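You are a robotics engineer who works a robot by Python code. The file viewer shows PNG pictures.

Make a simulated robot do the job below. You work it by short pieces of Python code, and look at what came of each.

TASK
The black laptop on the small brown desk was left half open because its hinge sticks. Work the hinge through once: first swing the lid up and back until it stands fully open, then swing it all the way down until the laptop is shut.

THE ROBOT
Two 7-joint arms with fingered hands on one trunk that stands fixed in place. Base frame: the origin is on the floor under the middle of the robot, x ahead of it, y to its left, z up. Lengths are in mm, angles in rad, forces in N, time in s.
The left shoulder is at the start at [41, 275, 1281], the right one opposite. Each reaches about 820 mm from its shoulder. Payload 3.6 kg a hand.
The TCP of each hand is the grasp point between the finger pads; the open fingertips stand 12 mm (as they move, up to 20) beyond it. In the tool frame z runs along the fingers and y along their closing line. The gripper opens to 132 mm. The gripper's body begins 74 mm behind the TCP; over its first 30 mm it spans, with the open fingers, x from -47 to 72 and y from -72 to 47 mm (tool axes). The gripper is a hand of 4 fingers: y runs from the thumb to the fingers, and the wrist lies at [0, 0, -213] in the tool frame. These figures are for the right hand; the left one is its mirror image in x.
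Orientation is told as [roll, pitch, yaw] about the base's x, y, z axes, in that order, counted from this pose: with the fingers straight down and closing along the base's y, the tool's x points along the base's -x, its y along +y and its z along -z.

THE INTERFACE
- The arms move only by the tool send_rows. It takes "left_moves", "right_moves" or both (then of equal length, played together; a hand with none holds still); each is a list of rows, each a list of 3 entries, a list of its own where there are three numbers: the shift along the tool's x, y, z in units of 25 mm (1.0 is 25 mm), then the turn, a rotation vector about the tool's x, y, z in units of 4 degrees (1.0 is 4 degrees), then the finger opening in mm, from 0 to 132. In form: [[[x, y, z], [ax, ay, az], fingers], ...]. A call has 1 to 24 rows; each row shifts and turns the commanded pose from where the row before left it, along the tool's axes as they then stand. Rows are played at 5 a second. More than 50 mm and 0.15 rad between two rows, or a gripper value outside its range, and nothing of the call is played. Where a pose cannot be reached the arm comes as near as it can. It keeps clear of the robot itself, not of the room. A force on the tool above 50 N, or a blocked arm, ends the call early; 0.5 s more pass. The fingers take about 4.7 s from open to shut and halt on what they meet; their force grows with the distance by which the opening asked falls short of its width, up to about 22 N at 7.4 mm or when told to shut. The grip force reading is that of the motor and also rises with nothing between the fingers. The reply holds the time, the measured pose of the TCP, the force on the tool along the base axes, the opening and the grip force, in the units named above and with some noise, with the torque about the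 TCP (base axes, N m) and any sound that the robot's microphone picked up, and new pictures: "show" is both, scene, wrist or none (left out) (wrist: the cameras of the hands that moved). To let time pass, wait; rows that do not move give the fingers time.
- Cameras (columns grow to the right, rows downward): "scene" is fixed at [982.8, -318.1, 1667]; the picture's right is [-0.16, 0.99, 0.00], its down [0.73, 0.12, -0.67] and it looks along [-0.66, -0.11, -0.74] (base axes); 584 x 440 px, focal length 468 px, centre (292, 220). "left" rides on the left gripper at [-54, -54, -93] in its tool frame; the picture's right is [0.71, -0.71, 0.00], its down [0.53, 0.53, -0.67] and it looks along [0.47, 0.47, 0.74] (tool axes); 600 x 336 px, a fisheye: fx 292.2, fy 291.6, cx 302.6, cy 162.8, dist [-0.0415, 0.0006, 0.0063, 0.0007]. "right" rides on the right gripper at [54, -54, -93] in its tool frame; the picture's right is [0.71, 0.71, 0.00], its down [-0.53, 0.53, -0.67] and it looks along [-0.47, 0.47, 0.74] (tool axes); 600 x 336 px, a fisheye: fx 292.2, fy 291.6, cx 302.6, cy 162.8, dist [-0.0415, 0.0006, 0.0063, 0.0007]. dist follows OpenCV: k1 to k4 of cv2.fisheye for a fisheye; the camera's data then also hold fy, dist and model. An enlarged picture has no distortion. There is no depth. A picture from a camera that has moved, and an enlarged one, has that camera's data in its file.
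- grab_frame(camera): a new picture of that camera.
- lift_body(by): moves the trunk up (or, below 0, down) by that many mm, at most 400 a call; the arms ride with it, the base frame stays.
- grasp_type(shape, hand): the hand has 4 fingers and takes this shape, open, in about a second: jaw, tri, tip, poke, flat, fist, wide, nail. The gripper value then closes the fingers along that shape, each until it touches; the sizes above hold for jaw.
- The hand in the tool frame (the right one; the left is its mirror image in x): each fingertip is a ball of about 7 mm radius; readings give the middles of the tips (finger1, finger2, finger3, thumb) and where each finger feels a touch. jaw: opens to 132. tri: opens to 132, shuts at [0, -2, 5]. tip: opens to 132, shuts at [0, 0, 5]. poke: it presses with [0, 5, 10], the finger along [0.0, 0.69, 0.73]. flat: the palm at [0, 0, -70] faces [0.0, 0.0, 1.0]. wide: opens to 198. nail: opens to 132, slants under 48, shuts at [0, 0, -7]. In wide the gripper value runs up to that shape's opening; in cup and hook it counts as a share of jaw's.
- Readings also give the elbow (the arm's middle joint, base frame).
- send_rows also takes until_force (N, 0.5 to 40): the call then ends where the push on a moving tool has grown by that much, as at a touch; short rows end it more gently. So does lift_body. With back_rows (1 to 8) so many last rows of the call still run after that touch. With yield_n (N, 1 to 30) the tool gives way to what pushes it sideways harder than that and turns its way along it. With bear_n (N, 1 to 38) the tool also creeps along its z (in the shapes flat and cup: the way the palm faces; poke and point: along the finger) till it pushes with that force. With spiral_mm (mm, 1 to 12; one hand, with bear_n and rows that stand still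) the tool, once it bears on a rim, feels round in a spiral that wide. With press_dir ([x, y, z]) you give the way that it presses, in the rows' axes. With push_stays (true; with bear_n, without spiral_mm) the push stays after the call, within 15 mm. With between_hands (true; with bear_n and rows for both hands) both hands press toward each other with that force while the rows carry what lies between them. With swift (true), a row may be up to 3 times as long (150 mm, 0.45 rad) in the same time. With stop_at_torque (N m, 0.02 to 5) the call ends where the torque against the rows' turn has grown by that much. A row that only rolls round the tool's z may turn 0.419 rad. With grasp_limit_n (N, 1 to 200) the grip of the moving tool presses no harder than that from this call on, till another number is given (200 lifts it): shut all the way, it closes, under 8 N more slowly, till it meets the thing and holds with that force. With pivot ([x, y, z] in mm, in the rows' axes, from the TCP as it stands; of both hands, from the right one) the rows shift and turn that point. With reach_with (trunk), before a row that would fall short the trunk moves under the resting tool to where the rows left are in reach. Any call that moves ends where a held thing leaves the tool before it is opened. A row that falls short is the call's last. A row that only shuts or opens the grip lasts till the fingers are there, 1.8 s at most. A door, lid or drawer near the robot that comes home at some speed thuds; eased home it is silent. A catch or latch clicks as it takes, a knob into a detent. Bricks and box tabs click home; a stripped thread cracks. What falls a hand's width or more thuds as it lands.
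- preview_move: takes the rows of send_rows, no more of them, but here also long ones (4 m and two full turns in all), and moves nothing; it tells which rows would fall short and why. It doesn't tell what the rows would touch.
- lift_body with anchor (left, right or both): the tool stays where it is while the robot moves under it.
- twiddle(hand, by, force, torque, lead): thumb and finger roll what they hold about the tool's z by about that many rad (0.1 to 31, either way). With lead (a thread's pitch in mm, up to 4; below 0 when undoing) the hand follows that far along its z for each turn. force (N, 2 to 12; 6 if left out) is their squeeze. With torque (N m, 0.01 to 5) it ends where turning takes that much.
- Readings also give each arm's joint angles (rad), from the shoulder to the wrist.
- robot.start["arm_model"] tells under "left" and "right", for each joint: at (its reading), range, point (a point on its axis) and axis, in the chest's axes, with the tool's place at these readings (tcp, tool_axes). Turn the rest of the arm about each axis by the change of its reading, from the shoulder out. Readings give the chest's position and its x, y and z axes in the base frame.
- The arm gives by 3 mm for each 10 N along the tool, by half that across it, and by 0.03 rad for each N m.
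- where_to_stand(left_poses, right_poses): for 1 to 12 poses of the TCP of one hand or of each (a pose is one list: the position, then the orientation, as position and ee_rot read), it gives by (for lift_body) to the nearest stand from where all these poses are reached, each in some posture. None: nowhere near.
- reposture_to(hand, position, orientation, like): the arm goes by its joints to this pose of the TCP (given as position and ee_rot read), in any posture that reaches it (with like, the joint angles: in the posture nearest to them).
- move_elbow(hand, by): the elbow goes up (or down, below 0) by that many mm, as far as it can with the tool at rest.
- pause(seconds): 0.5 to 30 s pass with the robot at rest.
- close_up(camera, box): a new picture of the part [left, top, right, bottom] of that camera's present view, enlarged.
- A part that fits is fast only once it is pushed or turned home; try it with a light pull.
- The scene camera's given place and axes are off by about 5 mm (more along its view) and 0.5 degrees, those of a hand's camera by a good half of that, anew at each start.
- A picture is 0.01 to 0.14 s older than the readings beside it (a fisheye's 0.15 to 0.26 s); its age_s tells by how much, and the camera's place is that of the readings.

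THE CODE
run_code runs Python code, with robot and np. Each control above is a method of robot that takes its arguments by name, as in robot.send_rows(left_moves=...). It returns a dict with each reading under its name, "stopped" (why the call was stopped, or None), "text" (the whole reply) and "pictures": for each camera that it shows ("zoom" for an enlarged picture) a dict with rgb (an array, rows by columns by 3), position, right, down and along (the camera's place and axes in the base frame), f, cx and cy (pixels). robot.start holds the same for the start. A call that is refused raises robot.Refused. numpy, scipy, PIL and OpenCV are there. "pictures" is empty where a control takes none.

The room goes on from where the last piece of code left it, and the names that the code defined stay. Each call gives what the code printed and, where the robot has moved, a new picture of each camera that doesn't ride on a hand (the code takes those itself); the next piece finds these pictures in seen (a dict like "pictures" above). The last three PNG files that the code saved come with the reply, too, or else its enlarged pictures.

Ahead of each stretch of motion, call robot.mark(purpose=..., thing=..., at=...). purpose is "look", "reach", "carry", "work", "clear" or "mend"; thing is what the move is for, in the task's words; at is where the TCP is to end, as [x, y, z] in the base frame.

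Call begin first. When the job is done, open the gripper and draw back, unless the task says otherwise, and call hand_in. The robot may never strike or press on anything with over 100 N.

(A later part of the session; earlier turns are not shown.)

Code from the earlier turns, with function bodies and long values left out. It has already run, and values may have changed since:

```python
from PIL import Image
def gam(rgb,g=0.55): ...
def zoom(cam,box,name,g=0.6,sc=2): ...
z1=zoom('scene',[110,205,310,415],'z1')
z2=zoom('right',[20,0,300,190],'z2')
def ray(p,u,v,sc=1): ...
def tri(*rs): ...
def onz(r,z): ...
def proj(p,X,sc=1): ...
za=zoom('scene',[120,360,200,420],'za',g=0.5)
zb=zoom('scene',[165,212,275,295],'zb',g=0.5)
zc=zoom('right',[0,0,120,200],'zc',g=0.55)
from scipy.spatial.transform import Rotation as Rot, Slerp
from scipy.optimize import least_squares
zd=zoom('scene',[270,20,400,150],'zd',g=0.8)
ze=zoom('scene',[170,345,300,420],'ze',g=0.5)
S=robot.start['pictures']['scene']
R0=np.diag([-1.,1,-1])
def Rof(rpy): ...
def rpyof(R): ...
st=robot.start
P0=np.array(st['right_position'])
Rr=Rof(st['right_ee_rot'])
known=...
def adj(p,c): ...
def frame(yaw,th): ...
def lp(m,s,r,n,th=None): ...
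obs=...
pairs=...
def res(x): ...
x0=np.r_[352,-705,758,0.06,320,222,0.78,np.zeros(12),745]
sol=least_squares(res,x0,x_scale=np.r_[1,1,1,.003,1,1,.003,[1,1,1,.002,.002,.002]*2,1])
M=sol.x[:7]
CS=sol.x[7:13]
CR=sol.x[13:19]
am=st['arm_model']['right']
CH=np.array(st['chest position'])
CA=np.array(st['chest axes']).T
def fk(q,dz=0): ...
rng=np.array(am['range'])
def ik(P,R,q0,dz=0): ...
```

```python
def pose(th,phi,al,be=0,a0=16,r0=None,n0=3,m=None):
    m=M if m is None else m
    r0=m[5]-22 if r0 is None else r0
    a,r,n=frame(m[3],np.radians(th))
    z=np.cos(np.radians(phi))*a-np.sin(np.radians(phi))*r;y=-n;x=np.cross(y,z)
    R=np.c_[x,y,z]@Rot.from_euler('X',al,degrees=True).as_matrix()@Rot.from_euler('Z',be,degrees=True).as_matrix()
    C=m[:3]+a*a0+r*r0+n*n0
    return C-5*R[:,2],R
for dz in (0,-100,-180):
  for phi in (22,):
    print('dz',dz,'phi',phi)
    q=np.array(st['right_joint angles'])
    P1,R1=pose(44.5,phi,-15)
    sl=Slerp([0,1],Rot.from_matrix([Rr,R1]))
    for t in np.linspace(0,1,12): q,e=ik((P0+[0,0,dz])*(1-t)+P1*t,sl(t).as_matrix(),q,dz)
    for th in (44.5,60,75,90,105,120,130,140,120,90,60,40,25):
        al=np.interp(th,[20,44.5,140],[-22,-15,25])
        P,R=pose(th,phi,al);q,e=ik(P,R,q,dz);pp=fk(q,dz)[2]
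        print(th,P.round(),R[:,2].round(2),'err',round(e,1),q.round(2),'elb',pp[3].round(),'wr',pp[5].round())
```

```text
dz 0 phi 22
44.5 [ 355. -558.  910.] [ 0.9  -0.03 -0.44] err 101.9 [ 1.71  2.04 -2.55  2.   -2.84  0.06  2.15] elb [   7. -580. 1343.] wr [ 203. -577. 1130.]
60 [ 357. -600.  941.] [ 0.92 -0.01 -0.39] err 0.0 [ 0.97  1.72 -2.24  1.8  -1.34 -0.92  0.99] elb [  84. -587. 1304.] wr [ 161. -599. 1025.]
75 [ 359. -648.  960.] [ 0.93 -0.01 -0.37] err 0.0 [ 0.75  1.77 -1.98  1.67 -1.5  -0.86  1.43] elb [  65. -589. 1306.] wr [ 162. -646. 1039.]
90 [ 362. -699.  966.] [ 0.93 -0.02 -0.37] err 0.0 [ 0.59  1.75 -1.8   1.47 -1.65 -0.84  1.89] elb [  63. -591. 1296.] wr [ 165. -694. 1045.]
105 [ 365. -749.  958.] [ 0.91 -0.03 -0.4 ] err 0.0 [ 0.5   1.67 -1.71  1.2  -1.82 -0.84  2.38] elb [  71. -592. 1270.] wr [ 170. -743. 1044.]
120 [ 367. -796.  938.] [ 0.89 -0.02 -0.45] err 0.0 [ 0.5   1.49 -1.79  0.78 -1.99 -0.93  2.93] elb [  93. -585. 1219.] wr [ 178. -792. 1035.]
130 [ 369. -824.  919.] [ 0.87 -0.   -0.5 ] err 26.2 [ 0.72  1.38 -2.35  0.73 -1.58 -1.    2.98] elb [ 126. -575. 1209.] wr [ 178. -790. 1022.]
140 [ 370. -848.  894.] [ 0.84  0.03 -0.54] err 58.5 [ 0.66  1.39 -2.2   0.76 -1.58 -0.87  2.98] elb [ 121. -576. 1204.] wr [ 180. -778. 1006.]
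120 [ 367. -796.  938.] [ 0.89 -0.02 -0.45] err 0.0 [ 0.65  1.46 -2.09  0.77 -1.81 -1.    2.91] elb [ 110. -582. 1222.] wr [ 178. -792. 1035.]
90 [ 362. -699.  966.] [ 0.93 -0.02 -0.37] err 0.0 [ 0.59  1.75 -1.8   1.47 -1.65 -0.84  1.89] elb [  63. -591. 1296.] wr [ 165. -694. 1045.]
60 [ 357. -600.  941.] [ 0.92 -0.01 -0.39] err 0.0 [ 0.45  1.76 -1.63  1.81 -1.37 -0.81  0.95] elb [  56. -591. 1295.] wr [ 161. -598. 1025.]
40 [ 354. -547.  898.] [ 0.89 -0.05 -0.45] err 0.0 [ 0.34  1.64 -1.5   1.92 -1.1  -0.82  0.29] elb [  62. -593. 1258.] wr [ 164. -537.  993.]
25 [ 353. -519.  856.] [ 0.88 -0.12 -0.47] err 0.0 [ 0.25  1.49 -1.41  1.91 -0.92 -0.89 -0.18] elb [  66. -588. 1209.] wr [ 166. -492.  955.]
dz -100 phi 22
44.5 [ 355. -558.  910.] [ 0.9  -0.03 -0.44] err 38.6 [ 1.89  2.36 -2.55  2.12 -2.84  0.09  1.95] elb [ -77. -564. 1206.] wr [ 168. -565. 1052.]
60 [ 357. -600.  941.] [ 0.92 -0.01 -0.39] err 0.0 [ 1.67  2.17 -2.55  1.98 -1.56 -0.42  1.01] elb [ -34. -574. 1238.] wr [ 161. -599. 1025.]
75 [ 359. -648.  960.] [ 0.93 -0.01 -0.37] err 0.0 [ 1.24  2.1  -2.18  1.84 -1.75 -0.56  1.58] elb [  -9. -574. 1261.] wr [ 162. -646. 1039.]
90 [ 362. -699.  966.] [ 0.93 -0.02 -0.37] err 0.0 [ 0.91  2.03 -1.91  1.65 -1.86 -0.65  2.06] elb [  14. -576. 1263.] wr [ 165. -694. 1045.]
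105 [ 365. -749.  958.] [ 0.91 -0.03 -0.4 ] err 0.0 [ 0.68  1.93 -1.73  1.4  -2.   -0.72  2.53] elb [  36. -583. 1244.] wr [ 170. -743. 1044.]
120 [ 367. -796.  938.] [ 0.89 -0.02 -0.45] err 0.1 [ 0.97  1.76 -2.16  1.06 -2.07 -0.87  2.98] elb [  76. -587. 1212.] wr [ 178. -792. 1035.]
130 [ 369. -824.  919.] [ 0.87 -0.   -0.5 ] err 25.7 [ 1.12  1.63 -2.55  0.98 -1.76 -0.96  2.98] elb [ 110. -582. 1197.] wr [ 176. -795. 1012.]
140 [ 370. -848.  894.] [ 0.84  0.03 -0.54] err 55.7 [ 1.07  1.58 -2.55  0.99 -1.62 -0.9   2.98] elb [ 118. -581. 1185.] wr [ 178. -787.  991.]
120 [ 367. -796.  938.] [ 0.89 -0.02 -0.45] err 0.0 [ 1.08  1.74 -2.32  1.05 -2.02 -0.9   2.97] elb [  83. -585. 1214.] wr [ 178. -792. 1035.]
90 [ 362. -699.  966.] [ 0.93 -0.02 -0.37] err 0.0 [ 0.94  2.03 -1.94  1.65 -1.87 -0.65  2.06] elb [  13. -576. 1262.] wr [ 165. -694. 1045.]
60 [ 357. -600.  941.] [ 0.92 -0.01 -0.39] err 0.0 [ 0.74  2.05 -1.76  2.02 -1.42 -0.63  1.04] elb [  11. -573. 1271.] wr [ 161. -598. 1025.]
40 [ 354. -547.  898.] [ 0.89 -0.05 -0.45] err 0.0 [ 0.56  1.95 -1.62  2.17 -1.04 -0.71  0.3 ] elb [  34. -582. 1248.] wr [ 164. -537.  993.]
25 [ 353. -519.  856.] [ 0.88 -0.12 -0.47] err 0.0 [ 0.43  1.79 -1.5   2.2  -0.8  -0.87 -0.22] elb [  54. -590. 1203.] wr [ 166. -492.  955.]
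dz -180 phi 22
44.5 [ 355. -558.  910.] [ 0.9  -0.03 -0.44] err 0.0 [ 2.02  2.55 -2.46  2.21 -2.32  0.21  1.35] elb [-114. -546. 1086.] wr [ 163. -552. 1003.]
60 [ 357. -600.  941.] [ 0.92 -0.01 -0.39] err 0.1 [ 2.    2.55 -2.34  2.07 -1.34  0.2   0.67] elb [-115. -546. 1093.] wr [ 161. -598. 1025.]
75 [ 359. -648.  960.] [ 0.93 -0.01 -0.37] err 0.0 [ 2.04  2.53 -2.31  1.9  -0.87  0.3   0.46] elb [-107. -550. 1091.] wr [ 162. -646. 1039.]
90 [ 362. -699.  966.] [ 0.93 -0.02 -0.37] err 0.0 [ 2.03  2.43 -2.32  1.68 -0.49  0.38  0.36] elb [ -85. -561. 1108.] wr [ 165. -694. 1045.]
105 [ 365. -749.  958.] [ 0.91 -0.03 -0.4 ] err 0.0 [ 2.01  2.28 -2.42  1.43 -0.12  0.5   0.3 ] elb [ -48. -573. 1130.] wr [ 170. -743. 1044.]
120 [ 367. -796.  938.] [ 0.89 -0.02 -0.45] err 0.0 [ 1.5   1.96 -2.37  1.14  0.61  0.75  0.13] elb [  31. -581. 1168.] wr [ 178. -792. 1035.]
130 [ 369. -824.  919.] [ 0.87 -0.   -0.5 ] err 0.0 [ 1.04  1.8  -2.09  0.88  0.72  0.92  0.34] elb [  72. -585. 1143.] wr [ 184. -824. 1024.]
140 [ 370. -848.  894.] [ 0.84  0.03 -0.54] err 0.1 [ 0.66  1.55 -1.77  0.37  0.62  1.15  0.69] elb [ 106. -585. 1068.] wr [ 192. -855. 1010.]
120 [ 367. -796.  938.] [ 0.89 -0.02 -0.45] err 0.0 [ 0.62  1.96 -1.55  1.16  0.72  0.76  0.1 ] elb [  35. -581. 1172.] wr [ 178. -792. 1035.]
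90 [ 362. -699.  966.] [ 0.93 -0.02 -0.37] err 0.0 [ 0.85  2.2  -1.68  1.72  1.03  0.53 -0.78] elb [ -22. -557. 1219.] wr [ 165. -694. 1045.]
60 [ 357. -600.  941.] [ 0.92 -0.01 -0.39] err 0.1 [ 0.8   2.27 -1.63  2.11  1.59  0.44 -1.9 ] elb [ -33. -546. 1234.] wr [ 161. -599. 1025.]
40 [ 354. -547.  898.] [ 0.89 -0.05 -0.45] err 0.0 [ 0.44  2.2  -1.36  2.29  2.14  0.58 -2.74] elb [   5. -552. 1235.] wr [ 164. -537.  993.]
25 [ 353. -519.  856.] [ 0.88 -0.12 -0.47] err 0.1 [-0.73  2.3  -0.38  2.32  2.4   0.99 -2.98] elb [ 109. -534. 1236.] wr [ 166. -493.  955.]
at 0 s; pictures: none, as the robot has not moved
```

```python
def ori(z,thh):
    z=np.array(z,float);z/=np.linalg.norm(z)
    a,r,n=frame(M[3],np.radians(thh))
    y=np.cross(r,z);y/=np.linalg.norm(y)
    if y@n>0:y=-y
    return np.c_[np.cross(y,z),y,z]
def zdir(az,el):
    az,el=np.radians([az,el]);return [np.cos(el)*np.cos(az),np.cos(el)*np.sin(az),-np.sin(el)]
def handpts(op):
    h=op/2+7;out={}
    def line(ps): return np.vstack([np.linspace(ps[i],ps[i+1],8) for i in range(len(ps)-1)])
    for s,nm in((-1,'thumb'),(1,'f2')): out[nm]=line(np.array([[0,s*h,5],[0,s*(h+9),-11],[0,s*(26+h*.55),-36],[0,s*37,-72]]))
    for s,nm in((1,'f1'),(-1,'f3')): out[nm]=line(np.array([[s*96,0,-8],[s*72,0,-45],[s*37,0,-72]]))
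    return out
def lidclear(P,R,op,th,m=None):
    m=M if m is None else m
    A=np.array(frame(m[3],np.radians(th)));o={}
    for k,v in handpts(op).items():
        L=(P+v@R.T-m[:3])@A.T
        d=np.maximum(np.maximum(-L,L-[m[4],m[5],6]),0);o[k]=round(float(np.linalg.norm(d,axis=1).min()-7),1)
    return o
def Rpath(th):
    return ori(zdir(np.interp(th,[20,140],[-14,-17]),np.interp(th,[20,140],[36,24])),np.interp(th,[20,140],[38,112]))
def pose2(th,a0=16,dr=26,n0=3):
    a,r,n=frame(M[3],np.radians(th));R=Rpath(th)
    return M[:3]+a*a0+r*(M[5]-dr)+n*n0-5*R[:,2],R
def ik2(P,R,q0,dz=0,w=0.1):
    def f(q):
        p,r,_=fk(q,dz); return np.r_[p-P,200*Rot.from_matrix(r@R.T).as_rotvec(),1.0*(q-q0),w*(q-rng.mean(1))]
    s=least_squares(f,np.clip(q0,rng[:,0]+.021,rng[:,1]-.021),bounds=(rng[:,0]+.02,rng[:,1]-.02))
    return s.x,np.linalg.norm(s.fun[:6])
for th in (20,30,44.5,60,75,90,105,120,130,140):
    P,R=pose2(th);n=frame(M[3],np.radians(th))[2]
    print(th,P.round(),(R.T@n).round(2),lidclear(P,R,20,th))
for dz in (0,-80):
  for q in ([0.3,1.7,-1.4,1.9,-1,-.7,.5],[-0.4,1.2,-0.2,1.9,-0.85,.6,1.0],[-0.3,0.9,-0.2,1.9,-1.5,.6,1.0]):
    q=np.array(q);print('dz',dz)
    for th in (44.5,60,75,90,105,120,130,140,120,90,60,40,20):
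        P,R=pose2(th);q,e=ik2(P,R,q,dz);pp=fk(q,dz)[2]
        print(th,'err',round(e,1),q.round(2),'elb',pp[3].round(),'wr',pp[5].round())
```

```text
44  2.04 -0.65 -0.78  0.09] elb [  62. -592. 1276.] wr [ 184. -515. 1025.]
60 err 0.0 [ 0.35  1.8  -1.4   1.99 -0.75 -0.69  0.45] elb [  50. -590. 1306.] wr [ 183. -554. 1051.]
75 err 0.0 [ 0.32  1.84 -1.38  1.87 -0.91 -0.61  0.88] elb [  44. -588. 1319.] wr [ 183. -599. 1065.]
90 err 0.0 [ 0.29  1.83 -1.36  1.69 -1.14 -0.56  1.34] elb [  45. -589. 1313.] wr [ 183. -647. 1066.]
105 err 0.0 [ 0.28  1.75 -1.36  1.45 -1.4  -0.55  1.81] elb [  51. -592. 1289.] wr [ 184. -695. 1053.]
120 err 0.0 [ 0.31  1.61 -1.42  1.15 -1.64 -0.6   2.26] elb [  64. -592. 1247.] wr [ 184. -739. 1028.]
130 err 0.0 [ 0.35  1.47 -1.49  0.88 -1.77 -0.66  2.56] elb [  79. -586. 1207.] wr [ 184. -765. 1005.]
140 err 0.0 [ 0.37  1.23 -1.6   0.42 -1.9  -0.78  2.94] elb [ 102. -562. 1140.] wr [ 184. -787.  978.]
120 err 0.0 [ 0.38  1.61 -1.52  1.15 -1.61 -0.62  2.26] elb [  70. -592. 1250.] wr [ 184. -739. 1028.]
90 err 0.0 [ 0.45  1.83 -1.53  1.69 -1.15 -0.58  1.35] elb [  49. -589. 1315.] wr [ 183. -647. 1066.]
60 err 0.0 [ 0.52  1.8  -1.59  1.99 -0.76 -0.7   0.48] elb [  56. -589. 1309.] wr [ 183. -554. 1051.]
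40 err 0.0 [ 0.55  1.66 -1.65  2.03 -0.65 -0.84  0.05] elb [  78. -591. 1271.] wr [ 184. -505. 1015.]
20 err 0.0 [ 0.55  1.47 -1.72  1.95 -0.63 -0.92 -0.25] elb [ 105. -583. 1220.] wr [ 186. -474.  964.]
dz 0
44.5 err 0.0 [-0.29  1.57 -0.61  2.01 -0.52 -0.65 -0.22] elb [   6. -594. 1240.] wr [ 184. -515. 1025.]
60 err 0.0 [-0.48  1.66 -0.41  1.96 -0.59 -0.55  0.15] elb [  -1. -594. 1271.] wr [ 183. -554. 1051.]
75 err 0.0 [-0.68  1.58 -0.11  1.83 -0.65 -0.36  0.36] elb [ -28. -592. 1263.] wr [ 183. -599. 1065.]
90 err 0.0 [-0.65  1.43  0.03  1.65 -0.64 -0.14  0.42] elb [ -49. -587. 1227.] wr [ 183. -647. 1066.]
105 err 0.0 [-0.51  1.29  0.08  1.42 -0.61  0.07  0.42] elb [ -48. -579. 1183.] wr [ 184. -695. 1053.]
120 err 0.0 [-0.32  1.17  0.08  1.12 -0.57  0.28  0.39] elb [ -22. -570. 1141.] wr [ 184. -739. 1028.]
130 err 0.0 [-0.16  1.1   0.08  0.86 -0.55  0.44  0.34] elb [  11. -561. 1117.] wr [ 184. -765. 1005.]
140 err 0.0 [ 0.11  1.03  0.07  0.4  -0.55  0.68  0.22] elb [  77. -550. 1104.] wr [ 184. -787.  978.]
120 err 0.0 [-0.32  1.18  0.06  1.12 -0.52  0.27  0.36] elb [ -22. -571. 1143.] wr [ 184. -739. 1028.]
90 err 0.0 [-0.65  1.4   0.05  1.65 -0.52 -0.13  0.28] elb [ -53. -585. 1222.] wr [ 183. -647. 1066.]
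60 err 0.0 [-0.58  1.55 -0.22  1.95 -0.48 -0.48 -0.05] elb [ -25. -592. 1249.] wr [ 183. -554. 1051.]
40 err 0.0 [-0.36  1.46 -0.49  2.01 -0.45 -0.63 -0.45] elb [ -11. -590. 1212.] wr [ 184. -505. 1015.]
20 err 0.0 [-0.2   1.32 -0.7   1.93 -0.49 -0.68 -0.77] elb [   1. -579. 1161.] wr [ 186. -474.  964.]
dz 0
44.5 err 0.0 [-0.47  0.59  0.32  2.   -2.61  0.67  0.97] elb [-100. -458. 1026.] wr [ 184. -515. 1025.]
60 err 0.0 [-0.46  0.64  0.44  1.96 -2.43  0.69  1.06] elb [ -94. -471. 1033.] wr [ 183. -554. 1051.]
75 err 0.0 [-0.42  0.68  0.54  1.84 -2.24  0.69  1.1 ] elb [ -82. -485. 1040.] wr [ 183. -599. 1065.]
90 err 0.0 [-0.36  0.72  0.6   1.67 -2.05  0.68  1.08] elb [ -63. -497. 1044.] wr [ 183. -647. 1066.]
105 err 0.0 [-0.27  0.75  0.65  1.43 -1.86  0.68  0.98] elb [ -35. -506. 1045.] wr [ 184. -695. 1053.]
120 err 0.0 [-0.13  0.77  0.71  1.13 -1.69  0.71  0.81] elb [   5. -512. 1046.] wr [ 184. -739. 1028.]
130 err 0.0 [-0.01  0.8   0.76  0.87 -1.58  0.75  0.65] elb [  39. -519. 1053.] wr [ 184. -765. 1005.]
140 err 0.0 [ 0.19  0.89  0.84  0.41 -1.47  0.82  0.36] elb [  90. -535. 1086.] wr [ 184. -787.  978.]
120 err 0.0 [-0.11  0.75  0.75  1.13 -1.72  0.74  0.81] elb [   9. -509. 1042.] wr [ 184. -739. 1028.]
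90 err 0.0 [-0.29  0.63  0.69  1.67 -2.09  0.79  0.99] elb [ -47. -478. 1022.] wr [ 183. -647. 1066.]
60 err 0.0 [-0.39  0.51  0.53  1.96 -2.39  0.79  0.9 ] elb [ -81. -444. 1008.] wr [ 183. -554. 1051.]
40 err 0.0 [-0.43  0.46  0.37  2.   -2.59  0.73  0.75] elb [ -94. -424. 1001.] wr [ 184. -505. 1015.]
20 err 0.0 [-0.44  0.43  0.21  1.92 -2.75  0.61  0.59] elb [ -95. -413.  996.] wr [ 186. -474.  964.]
dz -80
44.5 err 0.0 [ 0.38  1.93 -1.33  2.22 -0.52 -0.7   0.04] elb [  38. -582. 1266.] wr [ 184. -515. 1025.]
60 err 0.0 [ 0.41  2.03 -1.36  2.14 -0.65 -0.58  0.44] elb [  26. -573. 1294.] wr [ 183. -554. 1051.]
75 err 0.0 [ 0.46  2.07 -1.41  2.01 -0.87 -0.49  0.9 ] elb [  20. -569. 1302.] wr [ 183. -599. 1065.]
90 err 0.0 [ 0.47  2.04 -1.44  1.83 -1.16 -0.45  1.41] elb [  23. -572. 1295.] wr [ 183. -647. 1066.]
105 err 0.0 [ 0.43  1.96 -1.45  1.61 -1.45 -0.48  1.9 ] elb [  33. -580. 1272.] wr [ 184. -695. 1053.]
120 err 0.0 [ 0.42  1.83 -1.47  1.34 -1.66 -0.54  2.31] elb [  49. -589. 1235.] wr [ 184. -739. 1028.]
130 err 0.0 [ 0.42  1.72 -1.5   1.14 -1.77 -0.6   2.55] elb [  62. -592. 1202.] wr [ 184. -765. 1005.]
140 err 0.0 [ 0.42  1.58 -1.55  0.9  -1.85 -0.67  2.78] elb [  77. -590. 1161.] wr [ 184. -787.  977.]
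120 err 0.0 [ 0.44  1.83 -1.5   1.34 -1.66 -0.54  2.31] elb [  49. -589. 1236.] wr [ 184. -739. 1028.]
90 err 0.0 [ 0.43  2.04 -1.41  1.83 -1.16 -0.46  1.42] elb [  23. -572. 1295.] wr [ 183. -647. 1066.]
60 err 0.0 [ 0.35  2.04 -1.3   2.14 -0.65 -0.59  0.45] elb [  27. -572. 1295.] wr [ 183. -554. 1051.]
40 err 0.0 [ 0.36  1.9  -1.31  2.23 -0.49 -0.73 -0.07] elb [  42. -585. 1255.] wr [ 184. -505. 1015.]
20 err 0.0 [ 0.37  1.7  -1.38  2.19 -0.47 -0.84 -0.44] elb [  63. -592. 1198.] wr [ 186. -474.  964.]
dz -80
44.5 err 0.1 [-0.95  1.88  0.05  2.15 -0.44 -0.67 -0.03] elb [  26. -583. 1258.] wr [ 184. -515. 1025.]
60 err 0.0 [-1.13  1.64  0.43  2.07 -0.22 -0.44 -0.19] elb [ -41. -586. 1232.] wr [ 183. -554. 1051.]
75 err 0.0 [-1.13  1.57  0.51  1.94 -0.13 -0.28 -0.11] elb [ -59. -584. 1224.] wr [ 183. -599. 1065.]
90 err 0.0 [-1.02  1.53  0.46  1.76 -0.05 -0.12 -0.03] elb [ -61. -585. 1208.] wr [ 183. -647. 1066.]
105 err 0.0 [-0.82  1.5   0.3   1.55  0.02  0.03  0.04] elb [ -51. -588. 1184.] wr [ 184. -695. 1053.]
120 err 0.0 [-0.57  1.46  0.08  1.3   0.05  0.18  0.11] elb [ -31. -590. 1153.] wr [ 184. -739. 1028.]
130 err 0.0 [-0.38  1.41 -0.07  1.11  0.04  0.3   0.17] elb [ -11. -589. 1127.] wr [ 184. -765. 1005.]
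140 err 0.0 [-0.18  1.34 -0.2   0.87  0.01  0.43  0.24] elb [  15. -585. 1097.] wr [ 184. -787.  978.]
120 err 0.0 [-0.56  1.45  0.1   1.3  -0.02  0.18  0.17] elb [ -32. -590. 1151.] wr [ 184. -739. 1028.]
90 err 0.0 [-1.03  1.54  0.46  1.76 -0.1  -0.12  0.02] elb [ -60. -585. 1209.] wr [ 183. -647. 1066.]
60 err 0.0 [-1.13  1.64  0.43  2.07 -0.22 -0.44 -0.19] elb [ -41. -586. 1232.] wr [ 183. -554. 1051.]
40 err 0.0 [-0.73  1.65 -0.04  2.17 -0.25 -0.63 -0.48] elb [ -17. -592. 1205.] wr [ 184. -505. 1015.]
20 err 0.0 [-0.4   1.48 -0.41  2.15 -0.26 -0.72 -0.91] elb [ -14. -591. 1138.] wr [ 186. -474.  964.]
dz -80
44.5 err 0.0 [-0.51  0.74  0.43  2.18 -2.54  0.85  1.12] elb [-101. -493.  979.] wr [ 184. -515. 1025.]
60 err 0.0 [-0.48  0.76  0.56  2.11 -2.37  0.87  1.2 ] elb [ -94. -502.  983.] wr [ 183. -554. 1051.]
75 err 0.0 [-0.43  0.78  0.66  1.98 -2.21  0.87  1.24] elb [ -81. -510.  986.] wr [ 183. -599. 1065.]
90 err 0.0 [-0.37  0.81  0.72  1.8  -2.07  0.85  1.24] elb [ -63. -517.  987.] wr [ 183. -647. 1066.]
105 err 0.0 [-0.29  0.83  0.76  1.58 -1.94  0.83  1.19] elb [ -40. -523.  987.] wr [ 184. -695. 1053.]
120 err 0.0 [-0.18  0.84  0.78  1.32 -1.82  0.82  1.09] elb [ -10. -528.  986.] wr [ 184. -739. 1028.]
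130 err 0.0 [-0.09  0.85  0.79  1.12 -1.73  0.82  0.99] elb [  14. -531.  988.] wr [ 184. -765. 1005.]
140 err 0.0 [ 0.01  0.87  0.82  0.89 -1.65  0.82  0.85] elb [  43. -535.  994.] wr [ 184. -787.  978.]
120 err 0.0 [-0.17  0.84  0.79  1.33 -1.83  0.83  1.09] elb [  -8. -527.  984.] wr [ 184. -739. 1028.]
90 err 0.0 [-0.34  0.77  0.75  1.8  -2.09  0.9   1.21] elb [ -56. -511.  977.] wr [ 183. -647. 1066.]
60 err 0.0 [-0.44  0.7   0.59  2.11 -2.36  0.92  1.13] elb [ -87. -491.  968.] wr [ 183. -554. 1051.]
40 err 0.0 [-0.48  0.66  0.42  2.19 -2.56  0.88  1.  ] elb [ -99. -476.  961.] wr [ 184. -505. 1015.]
20 err 0.0 [-0.49  0.63  0.23  2.15 -2.76  0.79  0.84] elb [-103. -464.  953.] wr [ 186. -474.  964.]
at 0 s; pictures: none, as the robot has not moved
```

```python
for th in (20,30,44.5,60,75,90,105,120,130,140):
    P,R=pose2(th);n=frame(M[3],np.radians(th))[2]
    print(th,P.round(),(R.T@n).round(2),lidclear(P,R,20,th))
def mkrows(Pc,Rc,way):
    rows=[]
    for P,R,op in way:
        rows.append([list(map(float,Rc.T@(P-Pc)/25)),list(map(float,np.degrees(Rot.from_matrix(Rc.T@R).as_rotvec())/4)),float(op)]);Pc,Rc=P,R
    return rows
Pg,Rg=pose2(44.5)
a,r,n=frame(M[3],M[6]);din=Rg[:,2]-n*(n@Rg[:,2]);din/=np.linalg.norm(din)
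Ppre=Pg-50*din
print('pre',Ppre,rpyof(Rg),np.degrees(Rot.from_matrix(Rr.T@Rg).as_rotvec()))
sl=Slerp([0,1],Rot.from_matrix([Rr,Rg]))
way=[(P0*(1-t)+Ppre*t,sl(t).as_matrix(),60) for t in np.linspace(0,1,9)[1:]]
way+=[(*pose2(th),20) for th in (44.5,60,75,90,105,120,130,135,140,120,100,80,60,40,20)]
pv=robot.preview_move(right_moves=mkrows(P0,Rr,way));print(pv)
```

```text
20 [ 353. -515.  839.] [-0.06 -0.88 -0.47] {'thumb': 5.0, 'f2': 5.0, 'f1': 35.8, 'f3': 49.2}
30 [ 354. -530.  869.] [-0.04 -0.93 -0.37] {'thumb': 5.7, 'f2': 5.7, 'f1': 39.9, 'f3': 48.1}
44.5 [ 355. -560.  907.] [-0.03 -0.98 -0.22] {'thumb': 6.6, 'f2': 6.6, 'f1': 43.6, 'f3': 47.3}
60 [ 357. -601.  938.] [-0.03 -1.   -0.04] {'thumb': 7.0, 'f2': 7.0, 'f1': 44.3, 'f3': 47.1}
75 [ 360. -648.  957.] [-0.03 -0.99  0.13] {'thumb': 6.8, 'f2': 6.8, 'f1': 41.7, 'f3': 46.8}
90 [ 362. -698.  962.] [ 0.01 -0.96  0.28] {'thumb': 6.3, 'f2': 6.3, 'f1': 36.5, 'f3': 46.9}
105 [ 365. -747.  955.] [ 0.08 -0.91  0.4 ] {'thumb': 5.5, 'f2': 5.5, 'f1': 29.5, 'f3': 48.0}
120 [ 367. -793.  935.] [ 0.18 -0.86  0.48] {'thumb': 4.6, 'f2': 4.6, 'f1': 22.6, 'f3': 49.8}
130 [ 369. -820.  915.] [ 0.26 -0.82  0.51] {'thumb': 3.7, 'f2': 4.0, 'f1': 20.6, 'f3': 51.5}
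140 [ 370. -844.  891.] [ 0.35 -0.78  0.51] {'thumb': 2.8, 'f2': 3.3, 'f1': 21.9, 'f3': 53.3}
pre [ 313.491 -541.244  927.671] [-0.82  -0.626  0.815] [ 28.637 -49.416 -28.15 ]
{'stopped': None, 'text': 'every row is in reach\nright fingertips at the last pose, as now bent (base frame): [[322.0, -575.0, 810.0], [326.0, -477.0, 783.0], [389.0, -458.0, 861.0], [385.0, -556.0, 889.0]]', 'every row is in reach': '', 'right fingertips at the last pose, as now bent (base frame)': [[322.0, -575.0, 810.0], [326.0, -477.0, 783.0], [389.0, -458.0, 861.0], [385.0, -556.0, 889.0]], 'pictures': {}}
at 0 s; pictures: scene
```

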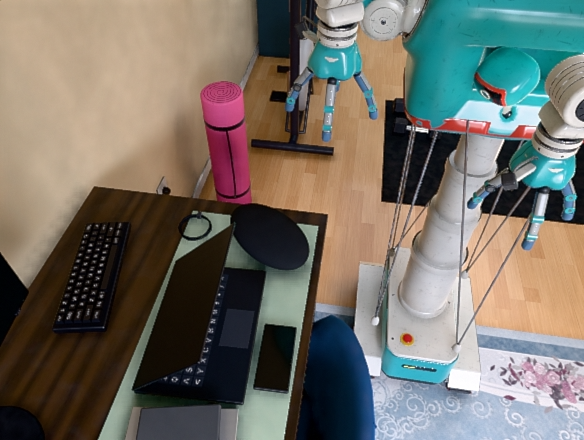

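```python
cmdP,cmdR=P0.copy(),Rr.copy()
def show(r):
    print('t',r['clock'],'stop',r['stopped'],'P',r['right_position'],'rot',r['right_ee_rot'],'F',r['right_force'],'w',r['right_gripper_width'],'q',r['right_joint angles'],'elb',r['right_elbow'],{k:v for k,v in r.items() if 'touch' in k or 'sound' in k})
def go(way,**kw):
    global cmdP,cmdR,last
    r=robot.send_rows(right_moves=mkrows(cmdP,cmdR,way),**kw);last=r
    if r['stopped'] is None: cmdP,cmdR=way[-1][0].copy(),way[-1][1].copy()
    else: cmdP,cmdR=np.array(r['right_position']),Rof(r['right_ee_rot'])
    show(r);print(' err',np.array(r['right_position'])-way[-1][0]);return r
Ppre=Pg-60*din
N=14;way=[]
for i in range(1,N+1):
    s=i/N;t=0.5*s+0.5*(3*s*s-2*s**3)
    C=Ppre-70*din
    way.append(((1-t)**2*P0+2*t*(1-t)*C+t*t*Ppre,sl(t).as_matrix(),132-(132-44)*min(1,s*1.1)))
cl=[min(lidclear(P,R,op+10,44.5).values()) for P,R,op in way];print(cl)
rows=mkrows(cmdP,cmdR,way);print(max(np.linalg.norm(x[0])*25 for x in rows),max(np.linalg.norm(x[1])*4 for x in rows))
pv=robot.preview_move(right_moves=rows)['text'];print(pv)
if min(cl)>15 and pv.startswith('every'):
    robot.mark(purpose='reach',thing='laptop lid',at=Ppre.tolist())
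    r=robot.grasp_type(shape='tip',hand='right');print(r['right_fingertips'])
    r=go(way);print(r['text'])
    w=robot.grab_frame(camera='right')['pictures']['right']
    Image.fromarray(gam(w['rgb'],.7)).resize((1200,672)).save('w.png')
```

```text
[269.3, 243.9, 215.5, 186.1, 157.6, 131.4, 108.5, 89.3, 73.8, 61.5, 51.7, 43.6, 37.4, 33.9]
36.010039762164595 5.662015476186325
right hand would fall short: row 5, 6, 7, 8, 9, 10, 11, 12, 13, 14 (row 5: joint 2, 4 at its end (1 is at the shoulder); short by 22.0 mm and 0.052 rad; another posture of the arm reaches the last pose; with reach_with the robot looks for a place from which the rows are in reach)
right fingertips at the last pose, as now bent (base frame): [[268.0, -581.0, 886.0], [293.0, -482.0, 886.0], [348.0, -496.0, 970.0], [322.0, -595.0, 972.0]]
at 0 s; pictures: scene
```

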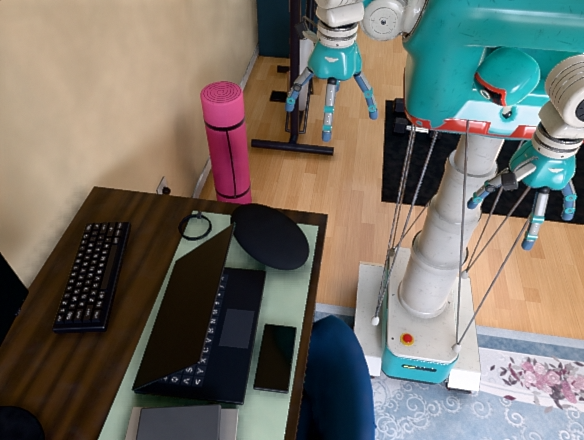

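```python
Ppre=Pg-50*din
def reachway(N,bul,pw):
    way=[]
    for i in range(1,N+1):
        s=i/N;t=0.5*s+0.5*(3*s*s-2*s**3)
        way.append((P0*(1-t)+Ppre*t+4*t*(1-t)*np.array(bul),sl(t**pw).as_matrix(),132-(132-44)*min(1,s*1.1)))
    return way
for bul,pw in (([0,0,0],1),([0,0,0],1.4),([15,-15,0],1),([15,-15,0],1.4),([25,-25,0],1.2)):
    way=reachway(14,bul,pw)
    cl=min(min(lidclear(P,R,op+10,44.5).values()) for P,R,op in way)
    way+=[(*pose2(th),20) for th in (44.5,70,95,120,140,110,80,50,22)]
    print(bul,pw,cl,robot.preview_move(right_moves=mkrows(cmdP,cmdR,way))['text'].split('\n')[0])
```

```text
[0, 0, 0] 1 28.8 right hand would fall short: row 6, 7, 8, 9, 10, 11, 12, 13, 14, 15, 16, 17, 18, 19, 20, 21, 22, 23 (row 6: joint 2, 4 at its end (1 is at the shoulder); short by 9.0 mm and 0.035 rad; another posture of the arm reaches the last pose; with reach_with the robot looks for a place from which the rows are in reach)
[0, 0, 0] 1.4 28.8 right hand would fall short: row 10, 11, 12, 13, 14, 15, 16, 17, 18, 19, 20, 21, 22, 23 (row 10: joint 4, 5 at its end (1 is at the shoulder); short by 5.0 mm and 0.017 rad; another posture of the arm reaches the last pose; with reach_with the robot looks for a place from which the rows are in reach)
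[15, -15, 0] 1 28.8 right hand would fall short: row 10, 11, 12, 13, 14, 15, 16, 17, 18, 19, 20, 21, 22, 23 (row 10: joint 4, 5 at its end (1 is at the shoulder); short by 17.0 mm and 0.052 rad; another posture of the arm reaches the last pose; with reach_with the robot looks for a place from which the rows are in reach)
[15, -15, 0] 1.4 28.8 right hand would fall short: row 11, 12, 13, 14, 15, 16, 17, 18, 19, 20, 21, 22, 23 (row 11: joint 5 at its end (1 is at the shoulder); short by 24.0 mm and 0.105 rad; another posture of the arm reaches the last pose; with reach_with the robot looks for a place from which the rows are in reach)
[25, -25, 0] 1.2 28.8 right hand would fall short: row 11, 12, 13, 14, 15, 16, 17, 18, 19, 20, 21, 22, 23 (row 11: joint 3, 5 at its end (1 is at the shoulder); short by 24.0 mm and 0.105 rad; another posture of the arm reaches the last pose; with reach_with the robot looks for a place from which the rows are in reach)
at 0 s; pictures: scene
```

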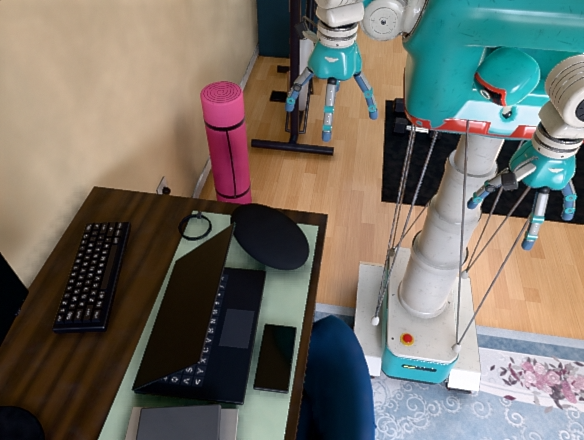

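```python
q0=np.array(st['right_joint angles'])
for back in (70,90):
  Ppre=Pg-back*din
  for qs in ([0.3,1.7,-1.4,2.1,-0.6,-0.8,0.1],[0.0,1.65,-1.0,2.1,-0.55,-0.75,0.0],[-0.5,0.6,0.3,2.1,-2.6,0.67,1.0]):
    q1,e=ik2(Ppre,Rg,np.array(qs));print(back,q1.round(2),round(e,2),'dq',np.linalg.norm(q1-q0).round(2))
    for t in (.2,.4,.6,.7,.8,.9,1):
        P,R,pp=fk(q0*(1-t)+q1*t);print('   ',t,P.round(),lidclear(P,R,132,44.5))
```

```text
70 [ 0.24  1.83 -1.43  2.27 -0.73 -0.93  0.11] 0.0 dq 3.54
    0.2 [ 338. -358. 1142.] {'thumb': 220.0, 'f2': 340.0, 'f1': 275.8, 'f3': 306.8}
    0.4 [ 373. -381. 1093.] {'thumb': 167.0, 'f2': 282.7, 'f1': 191.5, 'f3': 274.5}
    0.6 [ 384. -425. 1041.] {'thumb': 110.3, 'f2': 205.9, 'f1': 106.1, 'f3': 209.6}
    0.7 [ 377. -452. 1013.] {'thumb': 84.5, 'f2': 167.2, 'f1': 64.7, 'f3': 175.5}
    0.8 [ 360. -481.  985.] {'thumb': 66.6, 'f2': 129.1, 'f1': 40.7, 'f3': 142.9}
    0.9 [ 333. -508.  958.] {'thumb': 59.9, 'f2': 92.3, 'f1': 61.1, 'f3': 119.1}
    1 [ 297. -534.  936.] {'thumb': 67.3, 'f2': 82.9, 'f1': 100.5, 'f3': 92.9}
70 [-0.11  1.81 -1.05  2.26 -0.7  -0.9   0.07] 0.0 dq 3.37
    0.2 [ 337. -350. 1141.] {'thumb': 223.1, 'f2': 345.2, 'f1': 279.0, 'f3': 311.8}
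    0.4 [ 372. -366. 1092.] {'thumb': 174.0, 'f2': 288.8, 'f1': 198.8, 'f3': 280.1}
    0.6 [ 386. -411. 1041.] {'thumb': 117.6, 'f2': 213.3, 'f1': 115.8, 'f3': 216.1}
    0.7 [ 379. -440. 1014.] {'thumb': 89.2, 'f2': 173.9, 'f1': 72.8, 'f3': 181.5}
    0.8 [ 363. -472.  986.] {'thumb': 67.8, 'f2': 137.1, 'f1': 41.9, 'f3': 147.3}
    0.9 [ 335. -504.  959.] {'thumb': 59.2, 'f2': 96.1, 'f1': 58.4, 'f3': 121.0}
    1 [ 297. -534.  936.] {'thumb': 67.3, 'f2': 82.9, 'f1': 100.5, 'f3': 92.9}
70 [-0.68  0.55  0.38  2.23 -2.61  0.69  1.01] 0.0 dq 2.9
    0.2 [ 341. -387. 1142.] {'thumb': 216.9, 'f2': 311.0, 'f1': 253.8, 'f3': 296.4}
    0.4 [ 370. -415. 1087.] {'thumb': 159.7, 'f2': 247.1, 'f1': 156.7, 'f3': 259.2}
    0.6 [ 377. -451. 1035.] {'thumb': 111.2, 'f2': 178.4, 'f1': 74.6, 'f3': 202.6}
    0.7 [ 370. -472. 1009.] {'thumb': 91.2, 'f2': 143.1, 'f1': 43.1, 'f3': 170.7}
    0.8 [ 354. -494.  984.] {'thumb': 76.1, 'f2': 109.4, 'f1': 38.7, 'f3': 140.8}
    0.9 [ 330. -515.  959.] {'thumb': 66.6, 'f2': 84.0, 'f1': 63.9, 'f3': 118.7}
    1 [ 297. -534.  936.] {'thumb': 67.3, 'f2': 82.9, 'f1': 100.5, 'f3': 92.9}
90 [ 0.21  1.86 -1.45  2.33 -0.77 -0.97  0.12] 0.0 dq 3.57
    0.2 [ 335. -358. 1139.] {'thumb': 217.5, 'f2': 337.7, 'f1': 274.7, 'f3': 304.2}
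    0.4 [ 366. -378. 1088.] {'thumb': 164.5, 'f2': 280.7, 'f1': 191.8, 'f3': 271.8}
    0.6 [ 373. -420. 1037.] {'thumb': 109.8, 'f2': 207.7, 'f1': 111.2, 'f3': 209.5}
    0.7 [ 364. -446. 1011.] {'thumb': 84.9, 'f2': 172.9, 'f1': 74.5, 'f3': 177.7}
    0.8 [ 346. -474.  986.] {'thumb': 67.5, 'f2': 136.7, 'f1': 56.2, 'f3': 149.9}
    0.9 [ 317. -501.  963.] {'thumb': 61.2, 'f2': 104.0, 'f1': 76.5, 'f3': 131.9}
    1 [ 280. -526.  944.] {'thumb': 76.5, 'f2': 96.9, 'f1': 116.8, 'f3': 105.1}
90 [-0.13  1.85 -1.07  2.32 -0.74 -0.95  0.1 ] 0.0 dq 3.4
    0.2 [ 334. -350. 1137.] {'thumb': 220.3, 'f2': 342.7, 'f1': 277.8, 'f3': 308.8}
    0.4 [ 365. -364. 1086.] {'thumb': 170.7, 'f2': 286.4, 'f1': 199.1, 'f3': 276.9}
    0.6 [ 374. -406. 1036.] {'thumb': 116.6, 'f2': 214.5, 'f1': 120.6, 'f3': 215.3}
    0.7 [ 366. -434. 1011.] {'thumb': 89.1, 'f2': 178.9, 'f1': 82.1, 'f3': 183.0}
    0.8 [ 348. -465.  986.] {'thumb': 68.5, 'f2': 144.4, 'f1': 57.7, 'f3': 153.5}
    0.9 [ 319. -497.  963.] {'thumb': 60.2, 'f2': 107.7, 'f1': 74.3, 'f3': 133.7}
    1 [ 280. -526.  944.] {'thumb': 76.5, 'f2': 96.9, 'f1': 116.8, 'f3': 105.1}
90 [-0.74  0.53  0.4   2.29 -2.6   0.69  1.01] 0.0 dq 2.92
    0.2 [ 336. -384. 1138.] {'thumb': 213.7, 'f2': 310.4, 'f1': 254.0, 'f3': 293.9}
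    0.4 [ 361. -409. 1081.] {'thumb': 155.8, 'f2': 248.9, 'f1': 159.4, 'f3': 258.0}
    0.6 [ 365. -441. 1030.] {'thumb': 108.4, 'f2': 185.3, 'f1': 83.3, 'f3': 203.0}
    0.7 [ 357. -462. 1007.] {'thumb': 88.8, 'f2': 152.7, 'f1': 56.8, 'f3': 173.7}
    0.8 [ 340. -484.  984.] {'thumb': 74.2, 'f2': 121.7, 'f1': 53.6, 'f3': 148.5}
    0.9 [ 314. -506.  963.] {'thumb': 66.2, 'f2': 98.8, 'f1': 78.6, 'f3': 131.7}
    1 [ 280. -526.  944.] {'thumb': 76.5, 'f2': 96.9, 'f1': 116.8, 'f3': 105.1}
at 0 s; pictures: none, as the robot has not moved
```

```python
Ppre=Pg-90*din
q1,e=ik2(Ppre,Rg,np.array([-0.75,0.62,0.4,2.29,-2.5,0.62,0.95]));print(q1,e)
robot.mark(purpose='reach',thing='laptop lid',at=Ppre.tolist())
r=robot.grasp_type(shape='tip',hand='right');print(r['right_fingertips'])
r=robot.reposture_to(hand='right',position=Ppre.tolist(),orientation=rpyof(Rg).tolist(),like=q1.tolist());print(r['text'])
cmdP,cmdR=Ppre.copy(),Rg.copy();print(Ppre,rpyof(Rg))
w=robot.grab_frame(camera='right')['pictures']['right']
Image.fromarray(gam(w['rgb'],.7)).resize((1200,672)).save('w.png')
```

```text
[-0.731  0.519  0.405  2.29  -2.591  0.696  0.988] 0.0024827874745914124
[[94.7, 0.5, -8.4], [0.0, 72.4, 6.0], [-94.8, 0.3, -7.9], [-0.9, -73.2, 5.5]]
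clock: 5.6
left_position: [417.2, -40.2, 1133.1]
left_ee_rot: [0.0, 0.002, 0.001]
left_force: [0.0, -0.1, -0.1]
left_ft_torque: [0.0, 0.02, 0.03]
left_gripper_width: 132.1
left_finger_force: 0.2
left_shape: jaw
left_fingertips: [[-72.6, 0.2, 4.4], [-0.3, 73.2, 5.0], [71.8, 0.6, 5.4], [-0.3, -73.1, 5.4]]
left_joint angles: [1.829, 0.36, -1.4, 1.419, -1.295, 1.491, -0.161]
left_elbow: [343.6, 241.7, 1356.1]
right_position: [278.4, -525.3, 943.9]
right_ee_rot: [-0.819, -0.631, 0.812]
right_force: [0.0, -0.6, 0.6]
right_ft_torque: [0.01, -0.01, -0.01]
right_gripper_width: 131.6
right_finger_force: 0.0
right_shape: tip
right_fingertips: [[95.8, -0.6, -9.0], [0.0, 72.4, 6.0], [-95.5, -0.1, -8.7], [-0.9, -73.2, 5.5]]
right_joint angles: [-0.712, 0.461, 0.424, 2.286, -2.559, 0.719, 0.909]
right_elbow: [-171.3, -415.4, 1043.4]
trunk travel left (down, up): [-533.0, 143.0]
chest position: [1.2, 0.8, 1261.8]
chest axes: [[1.0, 0.0001, -0.0062], [-0.0001, 1.0, 0.0], [0.0062, 0.0, 1.0]]
[ 280.115 -526.413  943.985] [-0.82  -0.626  0.815]
at 6 s; pictures: scene, w.png
```

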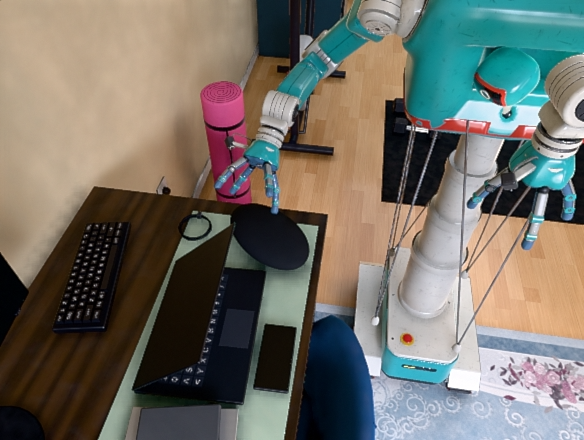

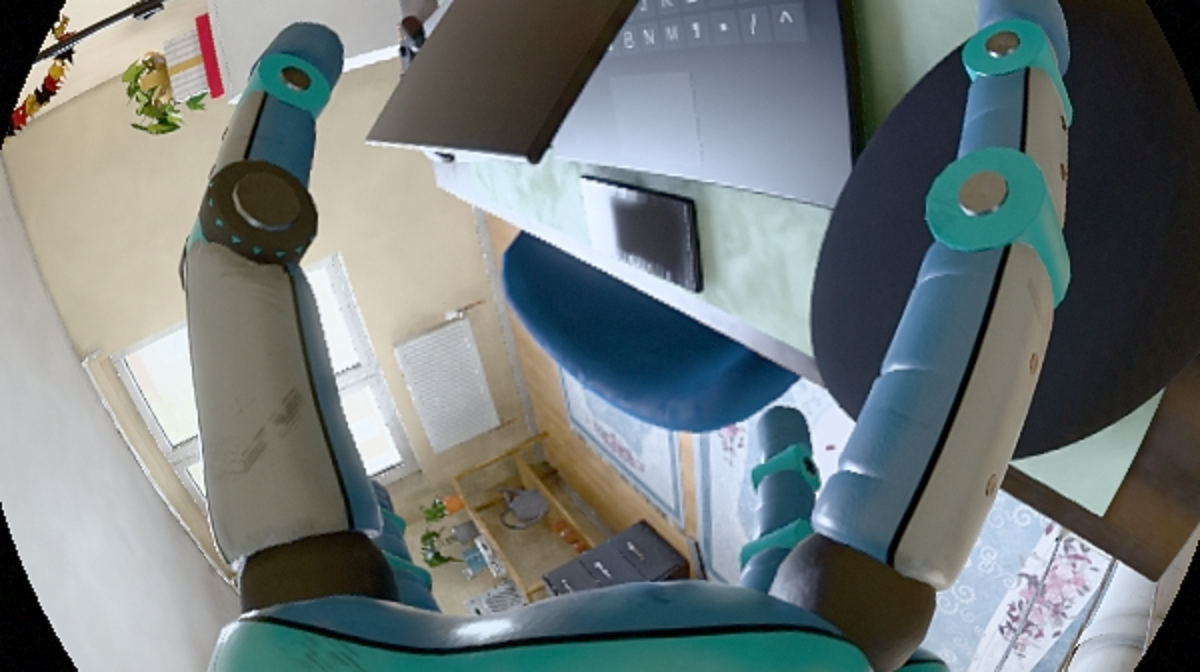

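```python
from PIL import ImageDraw
def overlay(p,name,th,sc=2,m=None,g=0.55,c=None):
    m=M if m is None else m
    im=Image.fromarray(gam(p['rgb'],g));im=im.resize((im.width*sc,im.height*sc),Image.BICUBIC);d=ImageDraw.Draw(im)
    pp=p if c is None else adj(p,c)
    for s in(0,1):
        for rr,nn,t,col in((1,0,th,'red'),(1,6,th,'yellow'),(0,6,th,'yellow'),(0,0,0,'cyan'),(1,0,0,'cyan')):
            X=lp(m,s,rr,nn,np.radians(t))
            if (X-p['position'])@p['along']<=0: continue
            u,v=proj(pp,X,sc);d.ellipse([u-2,v-2,u+2,v+2],fill=col)
    im.save(name+'.png')
y1=zoom('right',[150,0,460,170],'y1');overlay(y1,'y1',44.5)
y2=zoom('scene',[205,135,305,245],'y2',g=.7)
way=[(*pose2(th),20) for th in (44.5,55,65,75,85,95,105,115,125,135,140,130,120,105,90,75,60,45,35,25,20)]
print(robot.preview_move(right_moves=mkrows(cmdP,cmdR,way))['text'])
```

```text
y1 {'position': array([ 186. , -581. ,  995.2]), 'right': array([-0.536,  0.137, -0.833]), 'down': array([-0.352,  0.861,  0.368]), 'along': array([ 0.767,  0.491, -0.413]), 'f': 432.3, 'cx': 293.7, 'cy': 452.5, 'age_s': 0.202} (600, 600, 3)
y2 {'position': array([ 982.8, -318.1, 1667. ]), 'right': array([-0.163,  0.987,  0.   ]), 'down': array([ 0.732,  0.121, -0.671]), 'along': array([-0.662, -0.11 , -0.742]), 'f': 1870.4, 'cx': 440.0, 'cy': 340.0, 'age_s': 0.114} (440, 584, 3)
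every row is in reach
right fingertips at the last pose, as now bent (base frame): [[301.0, -592.0, 811.0], [327.0, -477.0, 784.0], [390.0, -436.0, 878.0], [387.0, -556.0, 889.0]]
at 6 s; pictures: scene, y1.png, y2.png
```

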